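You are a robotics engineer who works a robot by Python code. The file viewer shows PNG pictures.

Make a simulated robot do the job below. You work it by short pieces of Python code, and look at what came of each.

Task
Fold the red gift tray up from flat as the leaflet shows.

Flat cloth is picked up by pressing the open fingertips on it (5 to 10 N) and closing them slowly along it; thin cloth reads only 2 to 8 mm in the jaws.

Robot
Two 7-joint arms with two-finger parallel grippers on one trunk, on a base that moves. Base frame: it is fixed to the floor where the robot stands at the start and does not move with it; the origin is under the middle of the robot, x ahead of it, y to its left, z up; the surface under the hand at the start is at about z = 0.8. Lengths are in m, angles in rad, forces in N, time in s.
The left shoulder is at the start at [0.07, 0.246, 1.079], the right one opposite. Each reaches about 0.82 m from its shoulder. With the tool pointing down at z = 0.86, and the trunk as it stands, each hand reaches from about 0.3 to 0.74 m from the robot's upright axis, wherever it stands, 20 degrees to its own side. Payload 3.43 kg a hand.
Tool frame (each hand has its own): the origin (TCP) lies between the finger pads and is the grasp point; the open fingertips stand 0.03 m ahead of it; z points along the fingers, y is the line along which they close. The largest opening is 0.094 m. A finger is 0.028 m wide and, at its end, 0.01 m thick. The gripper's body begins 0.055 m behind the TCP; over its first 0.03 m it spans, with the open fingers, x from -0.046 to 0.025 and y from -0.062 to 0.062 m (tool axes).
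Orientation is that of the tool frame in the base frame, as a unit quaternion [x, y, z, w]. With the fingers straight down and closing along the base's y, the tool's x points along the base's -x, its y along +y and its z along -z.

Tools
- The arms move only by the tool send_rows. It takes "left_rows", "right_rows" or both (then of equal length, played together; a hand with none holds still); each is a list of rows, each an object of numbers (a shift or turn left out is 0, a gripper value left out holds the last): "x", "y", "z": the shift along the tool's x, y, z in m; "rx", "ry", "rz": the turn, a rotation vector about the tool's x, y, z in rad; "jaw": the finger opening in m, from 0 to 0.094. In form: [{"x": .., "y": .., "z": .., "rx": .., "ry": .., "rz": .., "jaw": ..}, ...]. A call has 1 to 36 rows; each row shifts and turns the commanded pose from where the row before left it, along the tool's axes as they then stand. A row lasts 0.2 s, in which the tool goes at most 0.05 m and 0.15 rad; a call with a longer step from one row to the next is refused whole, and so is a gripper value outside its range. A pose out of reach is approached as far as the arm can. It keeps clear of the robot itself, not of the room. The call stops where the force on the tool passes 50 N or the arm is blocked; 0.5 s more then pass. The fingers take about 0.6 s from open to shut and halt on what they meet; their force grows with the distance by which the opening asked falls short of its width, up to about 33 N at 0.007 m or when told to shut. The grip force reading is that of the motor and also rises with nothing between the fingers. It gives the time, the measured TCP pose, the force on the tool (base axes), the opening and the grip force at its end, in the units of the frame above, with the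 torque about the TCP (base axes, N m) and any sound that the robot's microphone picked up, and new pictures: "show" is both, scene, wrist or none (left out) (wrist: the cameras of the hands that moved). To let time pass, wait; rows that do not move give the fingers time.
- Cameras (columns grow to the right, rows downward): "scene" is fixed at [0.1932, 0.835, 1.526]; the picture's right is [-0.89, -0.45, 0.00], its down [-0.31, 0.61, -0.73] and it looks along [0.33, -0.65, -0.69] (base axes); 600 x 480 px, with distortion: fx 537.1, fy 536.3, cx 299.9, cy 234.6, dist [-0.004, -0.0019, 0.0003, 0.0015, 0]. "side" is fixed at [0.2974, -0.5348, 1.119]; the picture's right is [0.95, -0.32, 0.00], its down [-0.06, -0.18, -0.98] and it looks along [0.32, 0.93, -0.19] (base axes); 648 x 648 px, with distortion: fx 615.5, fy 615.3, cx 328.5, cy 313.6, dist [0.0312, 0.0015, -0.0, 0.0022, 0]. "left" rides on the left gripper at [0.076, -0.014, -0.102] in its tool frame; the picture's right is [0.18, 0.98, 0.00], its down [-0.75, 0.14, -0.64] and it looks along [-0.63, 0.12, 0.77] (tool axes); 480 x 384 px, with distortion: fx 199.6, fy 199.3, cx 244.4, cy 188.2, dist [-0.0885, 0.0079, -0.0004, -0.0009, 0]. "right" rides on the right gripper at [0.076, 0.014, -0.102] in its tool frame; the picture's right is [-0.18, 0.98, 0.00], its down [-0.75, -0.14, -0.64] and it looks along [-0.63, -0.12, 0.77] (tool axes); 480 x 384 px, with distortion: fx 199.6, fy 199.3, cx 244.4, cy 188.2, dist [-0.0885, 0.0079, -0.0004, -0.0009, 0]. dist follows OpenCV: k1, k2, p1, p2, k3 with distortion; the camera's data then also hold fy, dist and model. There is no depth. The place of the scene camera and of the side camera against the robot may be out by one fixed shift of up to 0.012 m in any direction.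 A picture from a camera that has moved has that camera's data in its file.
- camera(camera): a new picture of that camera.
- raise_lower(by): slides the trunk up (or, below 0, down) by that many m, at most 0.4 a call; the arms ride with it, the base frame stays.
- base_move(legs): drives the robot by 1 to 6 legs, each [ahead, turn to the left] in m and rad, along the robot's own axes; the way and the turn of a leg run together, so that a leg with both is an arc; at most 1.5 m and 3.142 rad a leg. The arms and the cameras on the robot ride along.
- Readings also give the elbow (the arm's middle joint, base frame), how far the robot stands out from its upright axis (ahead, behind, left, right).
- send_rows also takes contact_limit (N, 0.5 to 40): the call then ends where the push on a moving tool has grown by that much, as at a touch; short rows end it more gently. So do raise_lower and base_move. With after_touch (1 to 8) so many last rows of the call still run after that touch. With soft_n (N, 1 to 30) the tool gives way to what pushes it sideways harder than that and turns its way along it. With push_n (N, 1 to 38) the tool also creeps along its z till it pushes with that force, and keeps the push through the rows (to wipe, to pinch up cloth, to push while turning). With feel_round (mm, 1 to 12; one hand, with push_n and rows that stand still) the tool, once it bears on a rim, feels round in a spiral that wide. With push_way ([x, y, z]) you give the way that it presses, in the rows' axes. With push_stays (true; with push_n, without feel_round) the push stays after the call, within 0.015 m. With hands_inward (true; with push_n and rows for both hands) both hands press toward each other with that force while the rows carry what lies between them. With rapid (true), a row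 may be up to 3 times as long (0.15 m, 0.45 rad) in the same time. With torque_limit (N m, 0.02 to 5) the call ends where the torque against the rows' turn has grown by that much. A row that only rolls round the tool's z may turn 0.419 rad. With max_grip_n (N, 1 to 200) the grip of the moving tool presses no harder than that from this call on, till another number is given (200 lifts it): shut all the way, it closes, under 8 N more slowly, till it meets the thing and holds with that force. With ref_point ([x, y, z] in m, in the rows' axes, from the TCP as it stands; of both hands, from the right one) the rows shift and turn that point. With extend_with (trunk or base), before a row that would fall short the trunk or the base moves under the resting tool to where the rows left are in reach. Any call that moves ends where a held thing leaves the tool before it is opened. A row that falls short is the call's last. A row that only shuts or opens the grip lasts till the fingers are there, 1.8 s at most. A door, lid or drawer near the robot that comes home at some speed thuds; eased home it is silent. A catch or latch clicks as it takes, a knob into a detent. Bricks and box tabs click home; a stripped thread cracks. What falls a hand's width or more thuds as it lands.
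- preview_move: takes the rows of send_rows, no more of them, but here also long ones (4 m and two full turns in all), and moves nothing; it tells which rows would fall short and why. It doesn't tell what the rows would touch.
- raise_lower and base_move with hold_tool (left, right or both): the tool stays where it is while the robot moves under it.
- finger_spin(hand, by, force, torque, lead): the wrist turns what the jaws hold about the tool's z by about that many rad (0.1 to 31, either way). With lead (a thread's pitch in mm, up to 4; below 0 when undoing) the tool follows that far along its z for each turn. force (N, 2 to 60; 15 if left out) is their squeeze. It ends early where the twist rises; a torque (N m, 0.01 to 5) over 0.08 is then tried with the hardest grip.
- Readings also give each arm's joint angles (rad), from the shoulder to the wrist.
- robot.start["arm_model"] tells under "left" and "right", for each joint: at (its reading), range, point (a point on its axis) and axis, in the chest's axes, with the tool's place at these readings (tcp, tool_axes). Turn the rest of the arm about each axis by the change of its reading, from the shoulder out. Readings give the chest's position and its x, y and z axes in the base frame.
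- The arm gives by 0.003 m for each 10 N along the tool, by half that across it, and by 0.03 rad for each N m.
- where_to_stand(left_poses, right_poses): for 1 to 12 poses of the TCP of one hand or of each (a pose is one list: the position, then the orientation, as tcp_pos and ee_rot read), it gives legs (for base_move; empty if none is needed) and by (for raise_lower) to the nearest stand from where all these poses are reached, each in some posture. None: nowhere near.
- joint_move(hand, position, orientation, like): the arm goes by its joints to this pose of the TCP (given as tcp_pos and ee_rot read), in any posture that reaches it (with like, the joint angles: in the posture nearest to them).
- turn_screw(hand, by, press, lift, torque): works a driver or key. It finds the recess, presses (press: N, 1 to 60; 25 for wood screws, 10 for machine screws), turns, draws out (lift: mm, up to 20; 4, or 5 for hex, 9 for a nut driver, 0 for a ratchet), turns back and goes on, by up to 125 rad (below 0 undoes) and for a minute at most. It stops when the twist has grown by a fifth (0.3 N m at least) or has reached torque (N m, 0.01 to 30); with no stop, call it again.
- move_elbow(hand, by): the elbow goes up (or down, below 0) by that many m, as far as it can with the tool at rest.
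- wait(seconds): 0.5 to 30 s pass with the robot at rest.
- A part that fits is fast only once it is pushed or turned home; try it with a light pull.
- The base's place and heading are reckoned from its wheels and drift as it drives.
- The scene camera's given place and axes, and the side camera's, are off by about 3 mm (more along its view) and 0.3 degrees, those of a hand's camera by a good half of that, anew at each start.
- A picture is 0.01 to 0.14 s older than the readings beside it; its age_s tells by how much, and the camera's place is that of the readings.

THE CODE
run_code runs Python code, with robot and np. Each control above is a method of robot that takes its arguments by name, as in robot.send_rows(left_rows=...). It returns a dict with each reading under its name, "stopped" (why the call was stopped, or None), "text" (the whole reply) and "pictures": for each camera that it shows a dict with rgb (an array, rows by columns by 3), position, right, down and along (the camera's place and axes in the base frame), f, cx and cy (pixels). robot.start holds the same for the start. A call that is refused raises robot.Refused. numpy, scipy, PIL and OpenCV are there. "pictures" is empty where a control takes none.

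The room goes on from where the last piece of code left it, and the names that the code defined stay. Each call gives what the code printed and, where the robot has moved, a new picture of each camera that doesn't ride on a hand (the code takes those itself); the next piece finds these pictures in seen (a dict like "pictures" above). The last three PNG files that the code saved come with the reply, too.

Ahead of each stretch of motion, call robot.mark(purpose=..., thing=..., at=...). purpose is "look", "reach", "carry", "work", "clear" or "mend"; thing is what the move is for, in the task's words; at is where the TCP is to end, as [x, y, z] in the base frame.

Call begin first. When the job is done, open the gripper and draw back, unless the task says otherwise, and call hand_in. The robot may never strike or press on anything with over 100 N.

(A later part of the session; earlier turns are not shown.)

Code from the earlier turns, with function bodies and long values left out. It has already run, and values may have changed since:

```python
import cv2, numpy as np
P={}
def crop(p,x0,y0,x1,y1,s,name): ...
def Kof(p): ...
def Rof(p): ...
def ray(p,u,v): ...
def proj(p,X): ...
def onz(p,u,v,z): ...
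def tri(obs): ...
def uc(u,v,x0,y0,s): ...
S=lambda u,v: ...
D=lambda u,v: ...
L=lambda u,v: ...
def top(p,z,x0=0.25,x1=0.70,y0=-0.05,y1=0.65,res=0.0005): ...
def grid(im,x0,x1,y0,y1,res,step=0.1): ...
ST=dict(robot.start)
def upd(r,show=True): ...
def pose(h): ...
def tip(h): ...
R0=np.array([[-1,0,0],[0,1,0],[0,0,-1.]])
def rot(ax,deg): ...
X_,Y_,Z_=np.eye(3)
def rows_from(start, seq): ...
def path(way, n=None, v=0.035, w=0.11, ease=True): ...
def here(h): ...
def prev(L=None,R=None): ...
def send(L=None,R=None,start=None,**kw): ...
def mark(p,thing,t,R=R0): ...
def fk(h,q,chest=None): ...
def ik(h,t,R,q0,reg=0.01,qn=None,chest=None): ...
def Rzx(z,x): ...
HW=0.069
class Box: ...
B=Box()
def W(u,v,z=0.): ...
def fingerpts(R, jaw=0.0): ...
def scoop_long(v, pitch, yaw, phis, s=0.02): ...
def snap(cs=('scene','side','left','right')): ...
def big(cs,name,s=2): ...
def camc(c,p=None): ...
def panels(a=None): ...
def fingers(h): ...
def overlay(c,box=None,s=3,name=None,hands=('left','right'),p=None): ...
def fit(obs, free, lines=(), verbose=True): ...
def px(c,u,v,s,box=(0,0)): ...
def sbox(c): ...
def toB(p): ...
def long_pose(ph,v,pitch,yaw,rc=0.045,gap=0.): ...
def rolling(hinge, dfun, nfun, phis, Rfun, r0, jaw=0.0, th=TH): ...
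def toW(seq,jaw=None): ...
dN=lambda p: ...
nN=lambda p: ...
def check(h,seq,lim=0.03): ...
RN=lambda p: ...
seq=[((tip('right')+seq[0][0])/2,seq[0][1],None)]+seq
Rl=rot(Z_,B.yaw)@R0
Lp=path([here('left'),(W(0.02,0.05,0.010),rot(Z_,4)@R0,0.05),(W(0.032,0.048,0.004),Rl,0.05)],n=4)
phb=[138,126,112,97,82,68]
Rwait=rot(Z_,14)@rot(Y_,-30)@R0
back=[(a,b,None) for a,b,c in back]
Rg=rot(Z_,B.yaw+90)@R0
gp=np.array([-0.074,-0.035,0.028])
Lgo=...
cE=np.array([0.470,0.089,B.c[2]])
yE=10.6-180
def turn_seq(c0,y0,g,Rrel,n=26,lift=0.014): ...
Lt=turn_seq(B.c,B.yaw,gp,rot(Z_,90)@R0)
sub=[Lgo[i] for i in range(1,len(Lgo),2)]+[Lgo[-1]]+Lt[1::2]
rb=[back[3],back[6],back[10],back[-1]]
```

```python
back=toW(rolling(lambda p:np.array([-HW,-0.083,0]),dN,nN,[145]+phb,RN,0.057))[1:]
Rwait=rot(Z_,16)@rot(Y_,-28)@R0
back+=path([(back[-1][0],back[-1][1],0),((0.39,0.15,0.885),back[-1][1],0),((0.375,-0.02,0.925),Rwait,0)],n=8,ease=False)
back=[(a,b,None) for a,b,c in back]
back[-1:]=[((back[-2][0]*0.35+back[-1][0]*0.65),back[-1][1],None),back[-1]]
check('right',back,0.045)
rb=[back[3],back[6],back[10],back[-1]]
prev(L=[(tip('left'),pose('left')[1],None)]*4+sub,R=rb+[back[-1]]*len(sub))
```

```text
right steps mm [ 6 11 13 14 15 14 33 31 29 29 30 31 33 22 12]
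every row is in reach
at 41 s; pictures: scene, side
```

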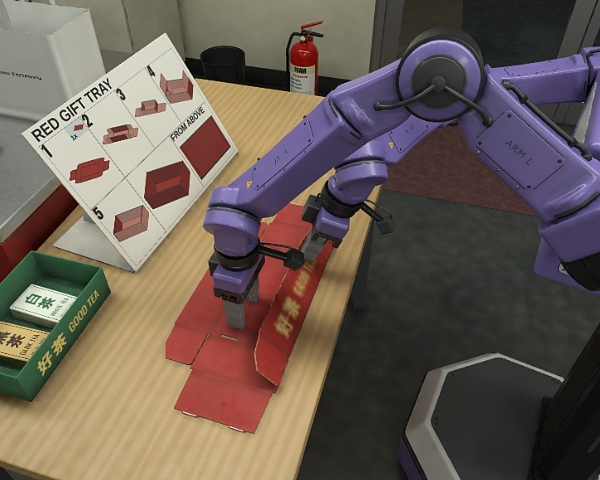

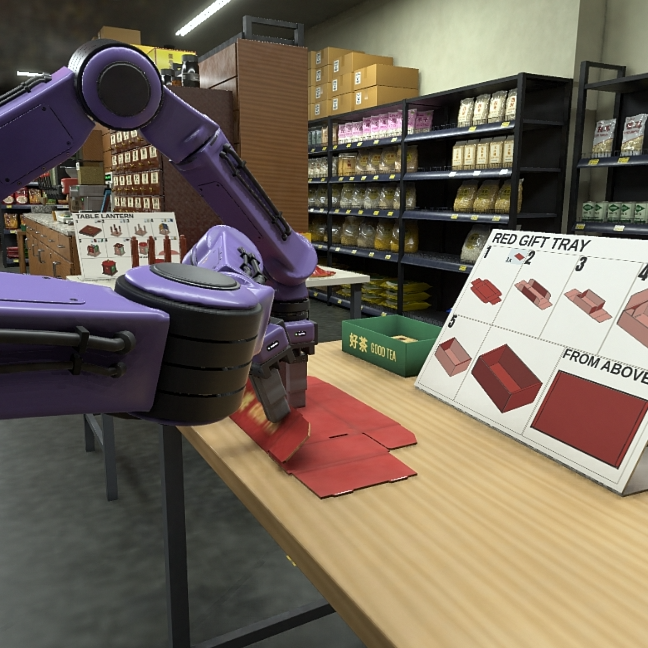

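```python
mark('clear','red gift tray (let the long wall come upright, make room for the turn)',back[-1][0],back[-1][1])
r=send(R=back)
snap(); B.a['N']=74; overlay('scene',s=4,name='a.png'); overlay('left',s=2.5,name='b.png');overlay('right',s=2.5,name='c.png');
```

```text
t 45.1 stopped: None
  left tip [0.537  0.3551 0.8021] z [ 0.0038  0.0023 -1.    ] F [0.2, 1.5, 18.1] M [-0.05, 0.1, -0.01] jaw 0.0501 0.0 q [2.274, -0.012, -0.316, 1.576, 0.597, -0.881, -0.091]
  right tip [ 0.3771 -0.0185  0.9227] z [ 0.4508  0.126  -0.8837] F [-0.5, 0.8, 0.9] M [0.0, 0.02, 0.02] jaw 0.0001 25.7 q [1.525, 0.557, 1.738, 2.372, 0.466, 2.056, -2.354]
right joints allow a turn about the tool's z of: [6.109, -1.047]
chest position: [-0.0021, 0.0001, 1.0787]
stops so far: 2, the hardest at 61 N
at 45 s; pictures: scene, side, a.png, b.png, c.png
```

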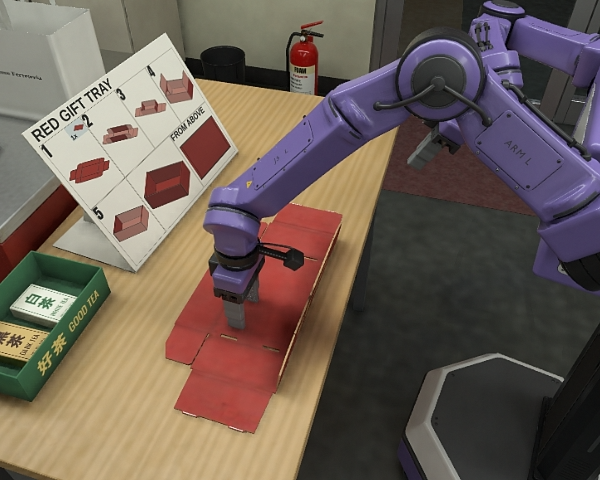

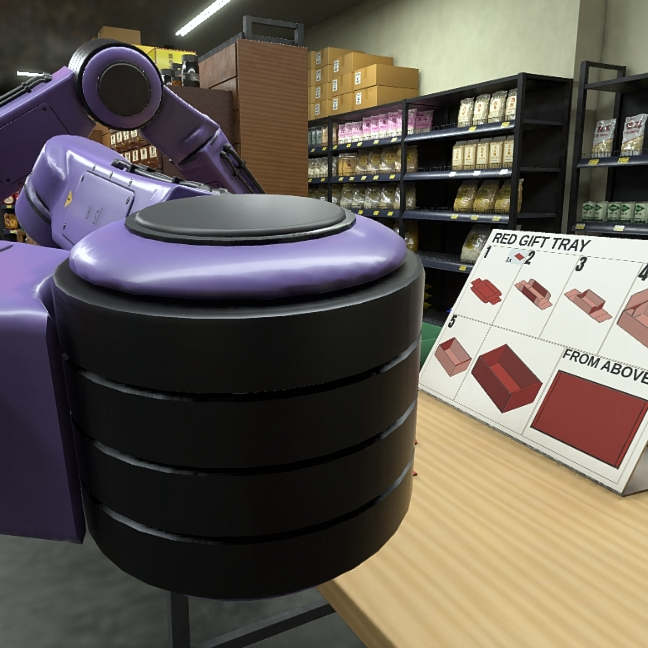

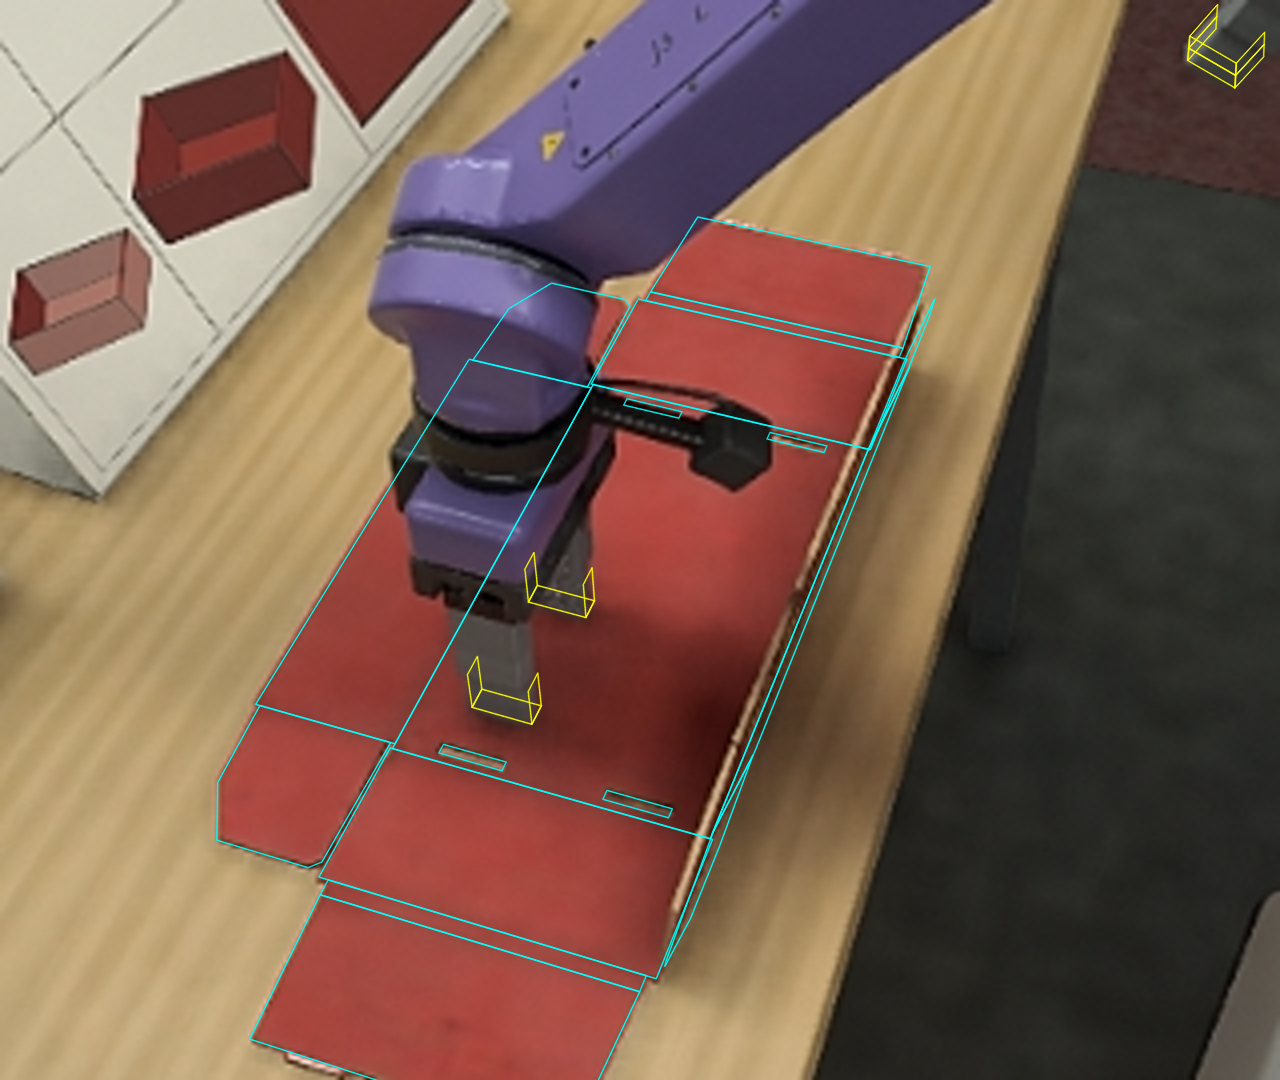

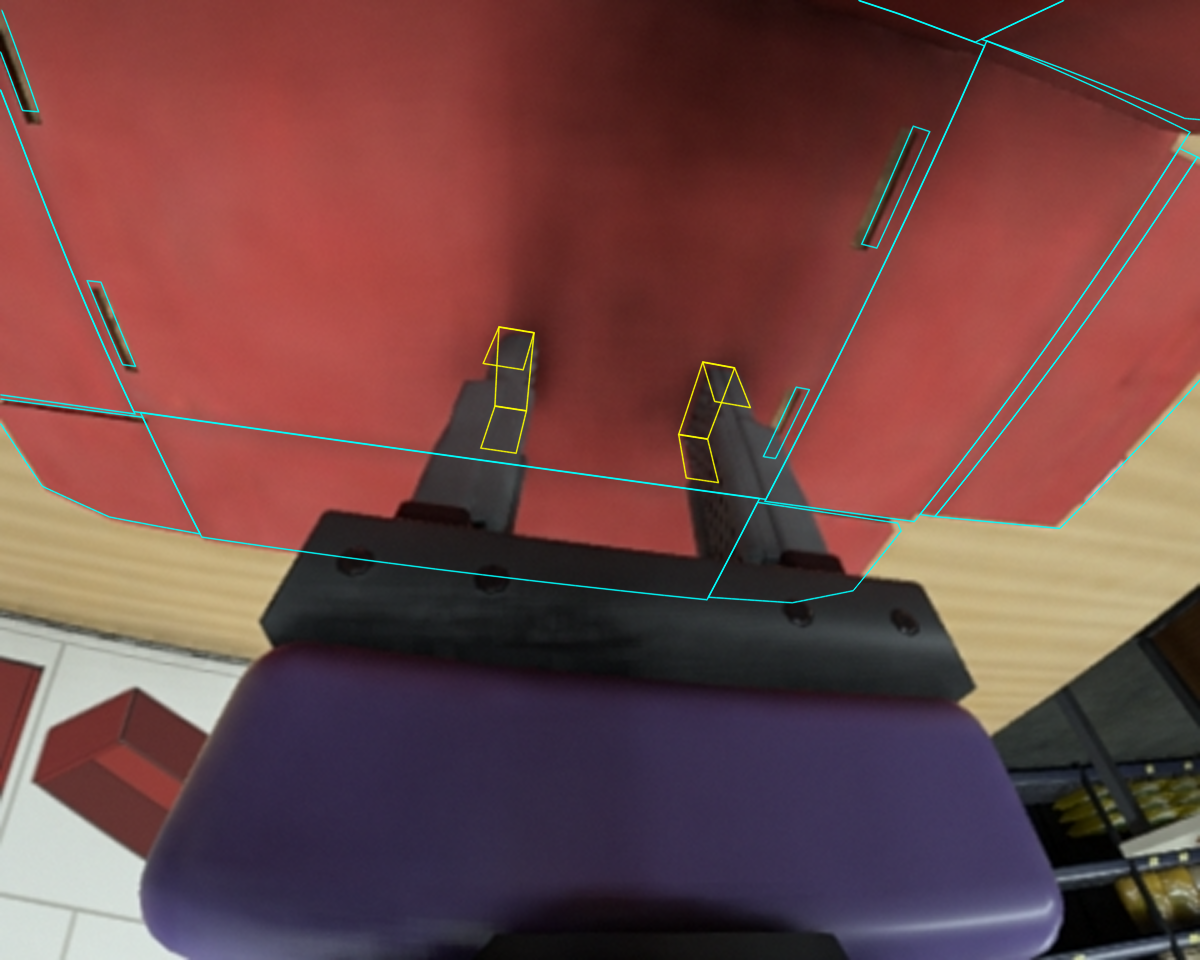

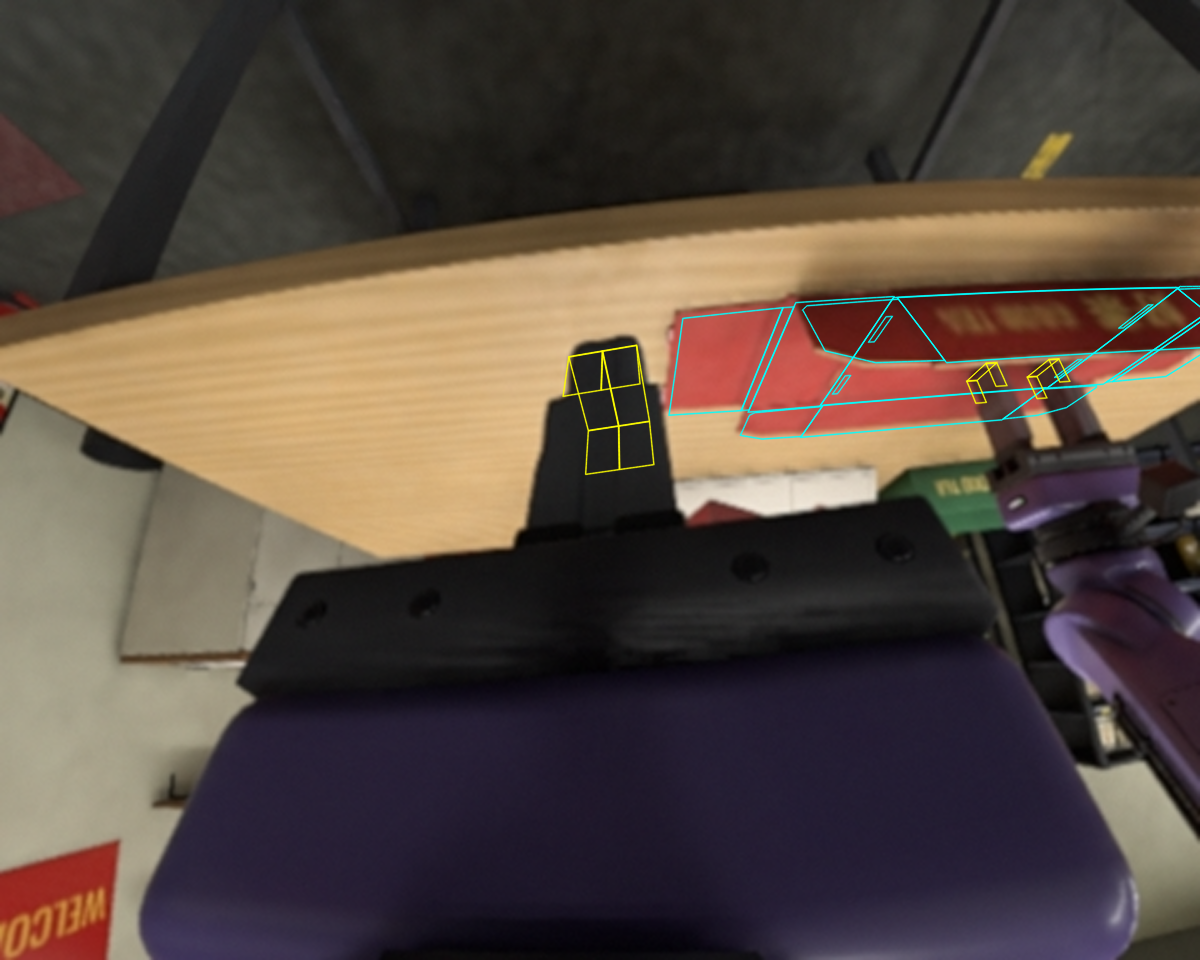

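```python
sb=sbox('scene')
fit([('scene','N',2,*px('scene',734,743,4,sb)),('scene','NL',3,*px('scene',674,909,4,sb))],['N','NL'])
gp=np.array([-0.073,-0.035,0.028])
Lgo=path([here('left'),(W(0.022,0.04,0.05),rot(Z_,B.yaw+18)@R0,0.05),(W(-0.025,0.0,0.092),rot(Z_,B.yaw+60)@R0,0.05),(W(-0.074,-0.033,0.074),Rg,0.045),(W(*gp),Rg,0.035)],w=0.13)
for a in Lgo: print(toB(a[0]),round(a[2],3))
check('left',Lgo,0.045); prev(L=Lgo); print(ST['right_elbow'])
```

```text
{'N': np.float64(81.3), 'NL': np.float64(-1.2)} rms mm 0.31
[0.032  0.0473 0.0055] 0.05
[0.0293 0.0454 0.0228] 0.05
[0.0248 0.0421 0.0423] 0.05
[0.0195 0.038  0.0549] 0.05
[0.0131 0.0326 0.0655] 0.05
[0.0056 0.026  0.0751] 0.05
[-0.0026  0.0186  0.083 ] 0.05
[-0.0115  0.0109  0.0887] 0.05
[-0.0209  0.0032  0.0917] 0.05
[-0.0315 -0.0046  0.0917] 0.049
[-0.0462 -0.0141  0.0896] 0.048
[-0.0611 -0.0235  0.0854] 0.047
[-0.0717 -0.0307  0.0791] 0.046
[-0.0741 -0.0337  0.067 ] 0.042
[-0.0736 -0.0348  0.0385] 0.037
[-0.073 -0.035  0.028] 0.035
left steps mm [ 6 18 20 14 14 14 14 13 12 13 18 18 14 13 28 11]
every row is in reach
[0.3303, -0.3754, 1.0726]
at 45 s; pictures: scene, side
```

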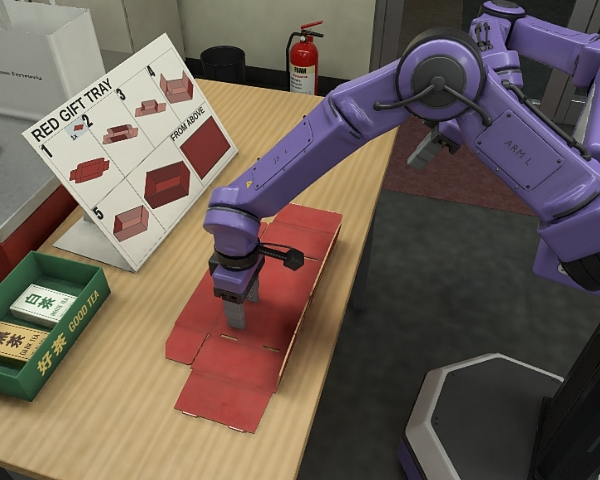

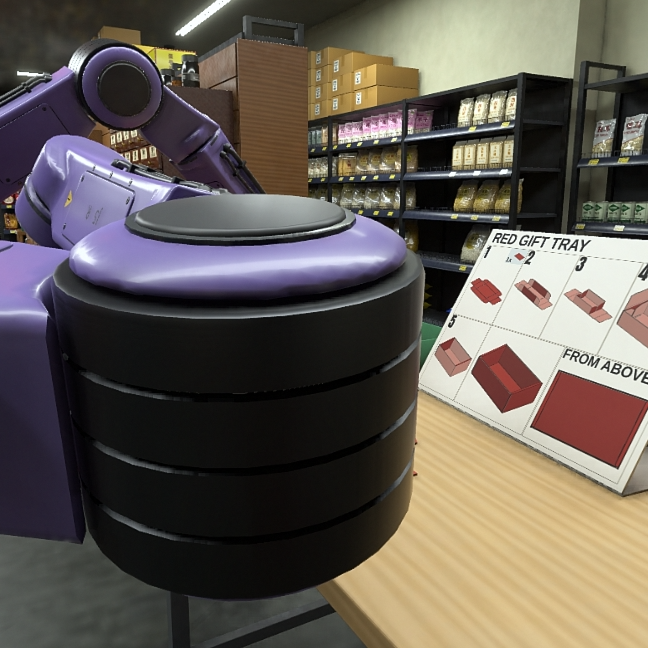

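```python
mark('reach','red gift tray (grip the raised long wall)',Lgo[-1][0],Rg)
r=send(L=Lgo,show='wrist')
print(toB(tip('left')))
overlay('left',s=2.5,name='a.png')
if not r['stopped'] and abs(toB(tip('left'))[0]+0.073)<0.004:
    r=upd(robot.send_rows(left_rows=[{'jaw':0.0}],show='wrist'))
    snap(); B.a['N']=90; overlay('left',s=2.5,name='b.png'); overlay('scene',s=4,name='c.png')
```

```text
t 49.3 stopped: None
  left tip [0.446  0.2563 0.8219] z [-0.0067 -0.0048 -1.    ] F [0.8, -1.3, -0.5] M [-0.01, -0.01, 0.02] jaw 0.0352 0.1 q [2.58, -0.206, -0.133, 2.044, 0.628, -0.702, 1.527]
  right tip [ 0.3782 -0.0172  0.9218] z [ 0.4489  0.1263 -0.8846] F [0.3, 0.1, -0.1] M [-0.02, 0.02, 0.02] jaw 0.0001 25.8 q [1.525, 0.557, 1.738, 2.372, 0.466, 2.054, -2.354]
left joints allow a turn about the tool's z of: [5.934, -0.349]
chest position: [0.0003, -0.0004, 1.0787]
stops so far: 2, the hardest at 61 N
[-0.072  -0.0362  0.0195]
t 49.9 stopped: None
  left tip [0.4461 0.2565 0.8219] z [-0.0069 -0.002  -1.    ] F [0.0, -0.2, 0.7] M [0.18, 0.04, 0.04] jaw 0.0062 33.1 q [2.58, -0.206, -0.133, 2.044, 0.628, -0.702, 1.527]
  right tip [ 0.3782 -0.0172  0.9218] z [ 0.4486  0.1282 -0.8845] F [-0.5, 0.3, -0.8] M [-0.02, 0.0, 0.02] jaw 0.0001 25.9 q [1.525, 0.557, 1.738, 2.372, 0.466, 2.054, -2.354]
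left joints allow a turn about the tool's z of: [5.934, -0.349]
chest position: [0.0003, -0.0004, 1.0787]
stops so far: 2, the hardest at 61 N
at 50 s; pictures: scene, side, a.png, b.png, c.png
```

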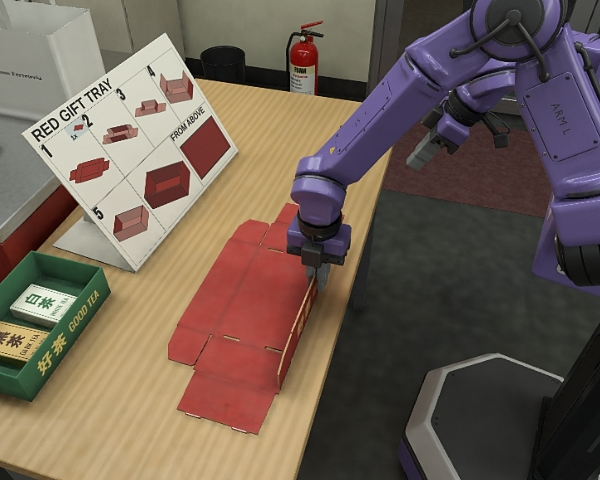

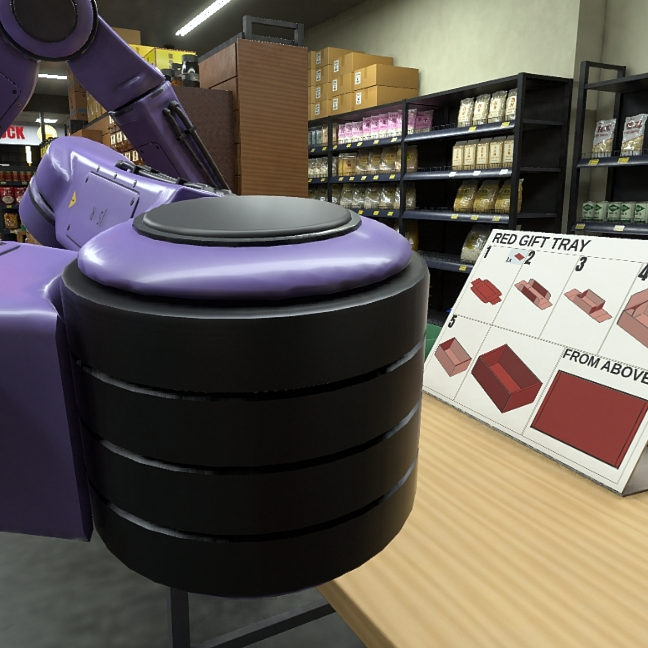

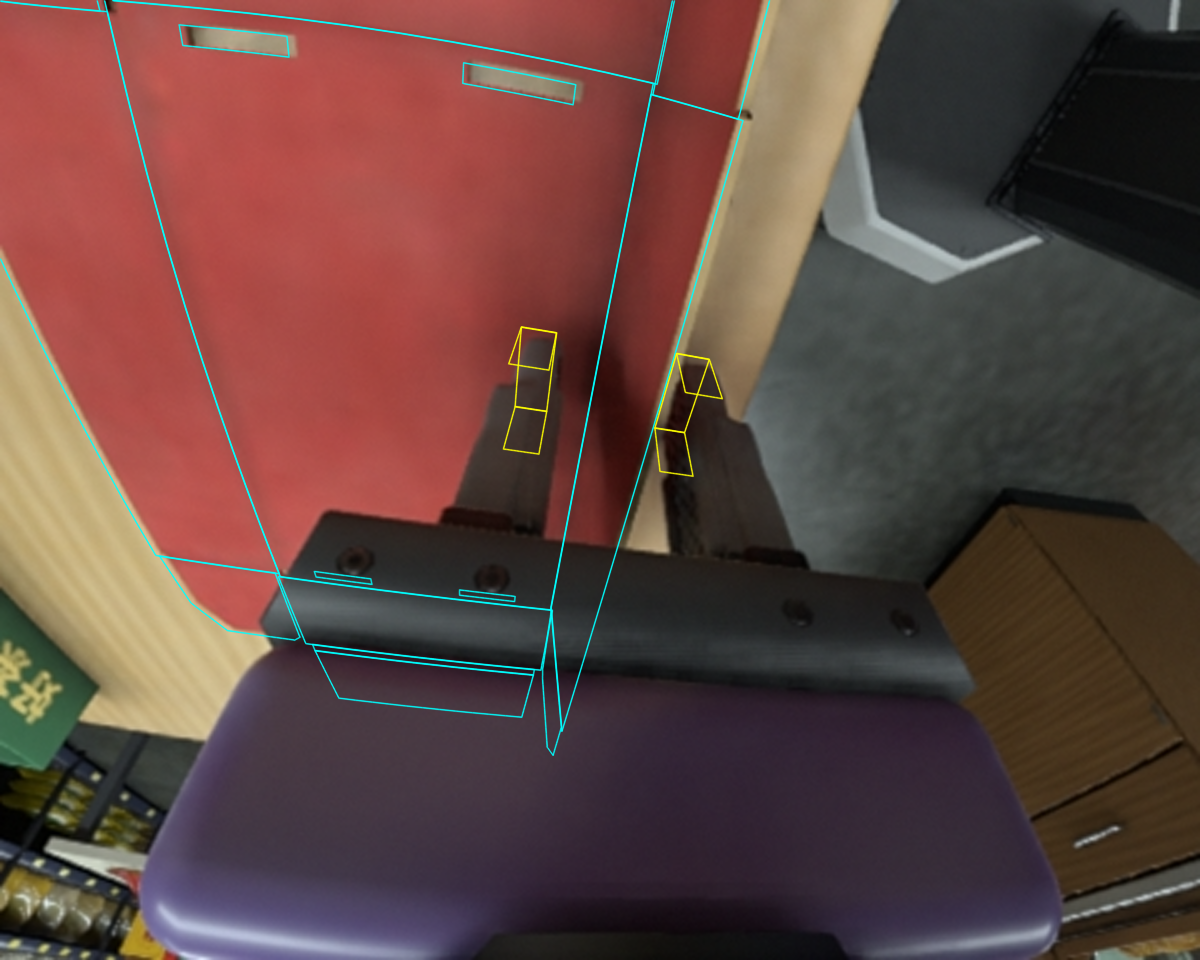

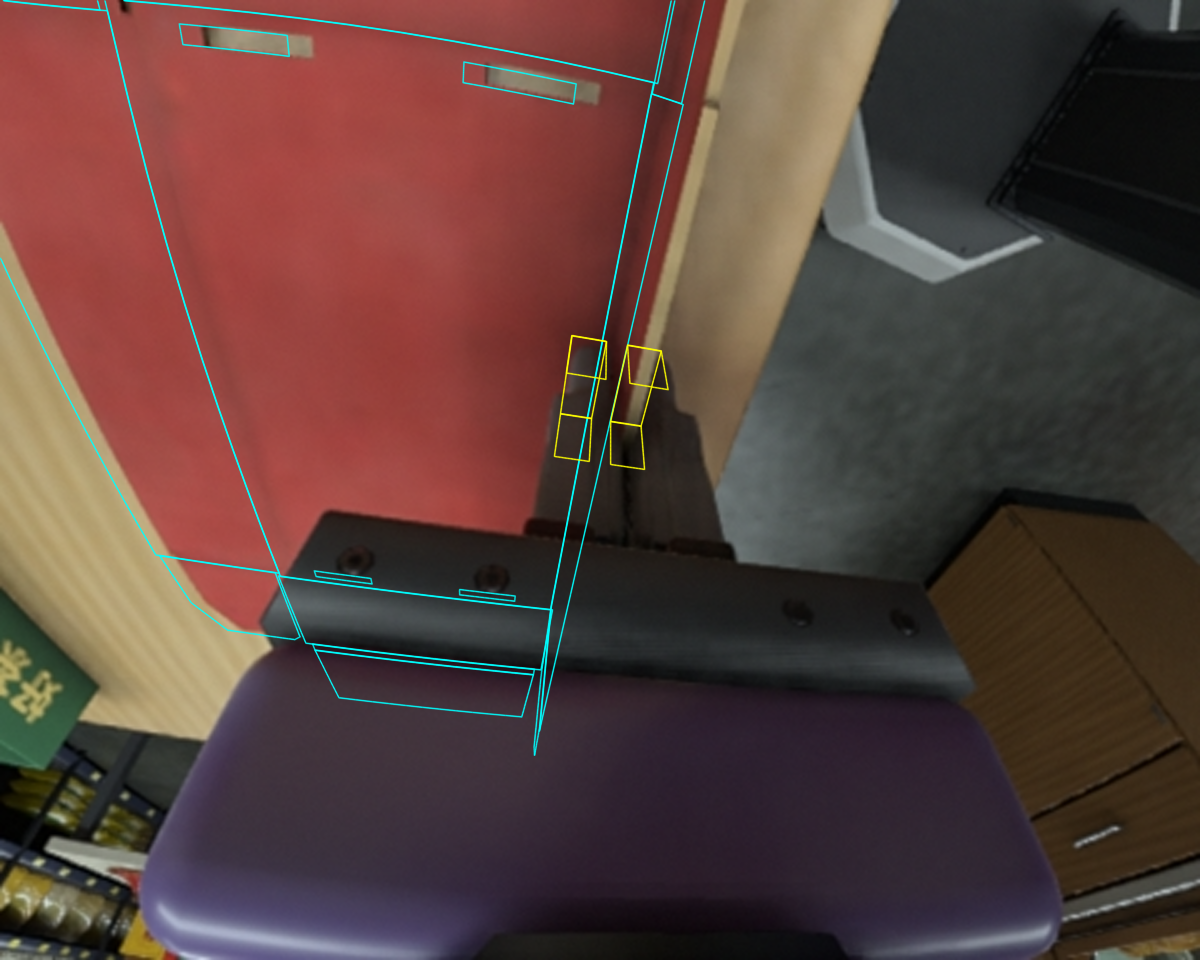

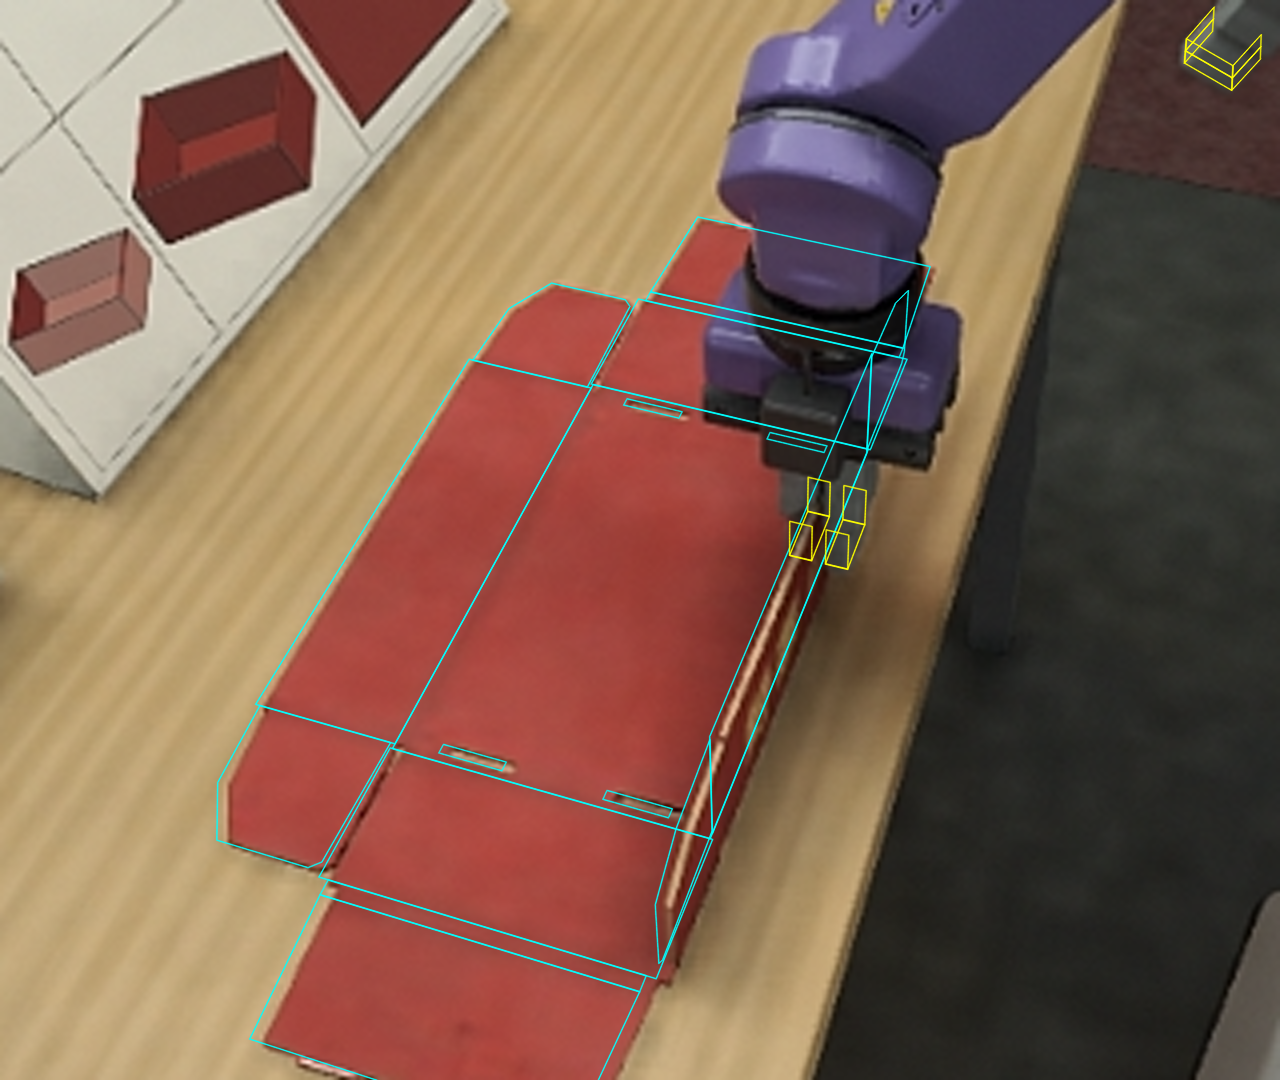

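```python
r=robot.wait(seconds=0.5); upd(r,show=False); print(r['left_grip_width'],r['left_grasp_force'],r['left_ft_force'],r['left_moment'])
B.c=B.c+rot(Z_,B.yaw)@np.array([-0.004,0,0])
g=toB(tip('left')); Rrel=rot(Z_,B.yaw).T@pose('left')[1]; print(g,Rrel)
Lt=turn_seq(B.c,B.yaw,g,Rrel,n=27,lift=0.012)
check('left',Lt,0.045)
loc=np.vstack([np.array([toB(p) for p in Q]) for Q in panels().values()])
mx=[]
for t,R,_ in Lt:
    Rz=R@Rrel.T; c=t-Rz@g; Q=c+loc@Rz.T
    leaf=0.7633+(0.377-Q[:,1])*0.0964
    mx.append((np.min(leaf-Q[:,0]),Q[:,0].min(),Q[:,1].max(),c[2]))
print(np.array(mx)); prev(L=Lt)
```

```text
0.0062 33.1 [0.2, 0.2, 0.4] [-0.04, -0.07, -0.01]
[-0.0679 -0.036   0.0195] [[ 0.0064 -1.     -0.0072]
 [-1.     -0.0064 -0.0009]
 [ 0.0009  0.0072 -1.    ]]
left steps mm [ 3  8 11  9  7  6  5  3  1  0  2  4  5  7  8 10 11 12 14 15 16 16 17 18 18 11  4]
[[0.1272 0.4132 0.5535 0.8041]
 [0.1293 0.4243 0.5451 0.8089]
 [0.1207 0.4144 0.5377 0.8144]
 [0.1123 0.3808 0.5326 0.8144]
 [0.1064 0.3476 0.5234 0.8144]
 [0.1014 0.3168 0.5102 0.8144]
 [0.0931 0.2889 0.4929 0.8144]
 [0.0806 0.2644 0.4719 0.8144]
 [0.0713 0.2436 0.4472 0.8144]
 [0.0652 0.2269 0.4191 0.8144]
 [0.0627 0.2144 0.3879 0.8144]
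 [0.0637 0.2064 0.3541 0.8144]
 [0.0682 0.2029 0.3179 0.8144]
 [0.0763 0.204  0.2798 0.8144]
 [0.073  0.2069 0.2564 0.8144]
 [0.0721 0.2011 0.2727 0.8144]
 [0.0748 0.1998 0.2928 0.8144]
 [0.0811 0.2031 0.3109 0.8144]
 [0.0909 0.2108 0.3266 0.8144]
 [0.1041 0.2229 0.3394 0.8144]
 [0.1205 0.239  0.349  0.8144]
 [0.14   0.2589 0.3552 0.8144]
 [0.1622 0.274  0.3576 0.8144]
 [0.1868 0.2872 0.3561 0.8144]
 [0.2134 0.3019 0.3507 0.8103]
 [0.2303 0.312  0.3454 0.8074]
 [0.2351 0.3156 0.3434 0.8064]]
every row is in reach
at 50 s; pictures: scene, side
```

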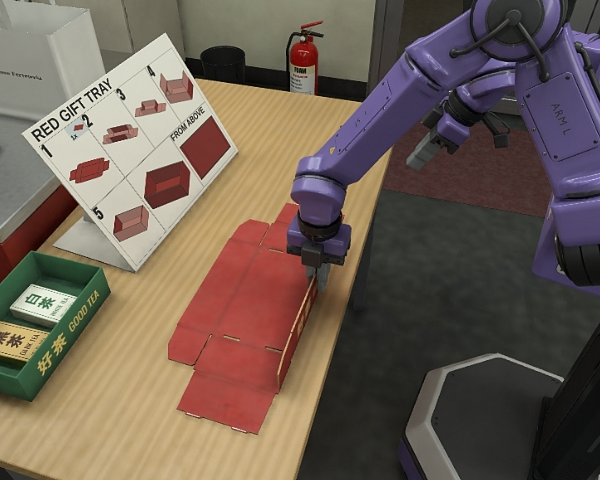

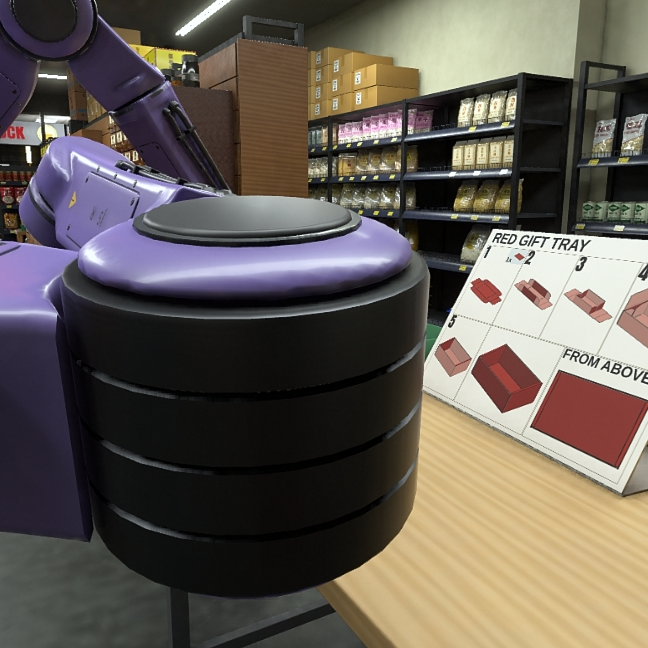

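```python
Lt2=Lt[:-2]+[(Lt[-2][0]+[0,0,-0.002],Lt[-2][1],None),(Lt[-1][0]+[0,0,-0.003],Lt[-1][1],None),(Lt[-1][0]+[0,0,-0.004],Lt[-1][1],None)]
mark('carry','red gift tray (turn it half round and set it down with the other long wall over the edge)',Lt2[-1][0],Lt2[-1][1])
r=send(L=Lt2,show='wrist')
snap()
Rz=pose('left')[1]@Rrel.T; B.c=tip('left')-Rz@g; B.c[2]=0.802; B.yaw=np.degrees(np.arctan2(Rz[1,0],Rz[0,0]))+180
B.a=dict(N=0,F=90,NL=0,NR=0,FL=0,FR=0,L=0,R=0,Ls=0,Rs=0,Li=0,Ri=0); print(B.c,B.yaw)
overlay('left',s=2.5,name='a.png'); overlay('scene',s=4,name='b.png');overlay('right',s=2.5,name='c.png');
```

```text
t 56.4 stopped: None
  left tip [0.5282 0.1369 0.8216] z [ 0.0097  0.0023 -0.9999] F [0.1, 0.0, -0.2] M [-0.05, 0.06, 0.05] jaw 0.0062 33.1 q [2.285, 0.176, 0.471, 1.639, -0.389, -0.981, -0.456]
  right tip [ 0.3783 -0.0172  0.9218] z [ 0.4486  0.1282 -0.8845] F [-0.8, -0.2, 0.2] M [-0.01, 0.01, 0.02] jaw 0.0001 25.4 q [1.525, 0.557, 1.74, 2.37, 0.468, 2.056, -2.354]
left joints allow a turn about the tool's z of: [3.142, -2.443]
chest position: [0.0004, -0.0004, 1.0782]
stops so far: 2, the hardest at 61 N
[0.4679 0.0893 0.802 ] 10.34513599207969
at 56 s; pictures: scene, side, a.png, b.png, c.png
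```

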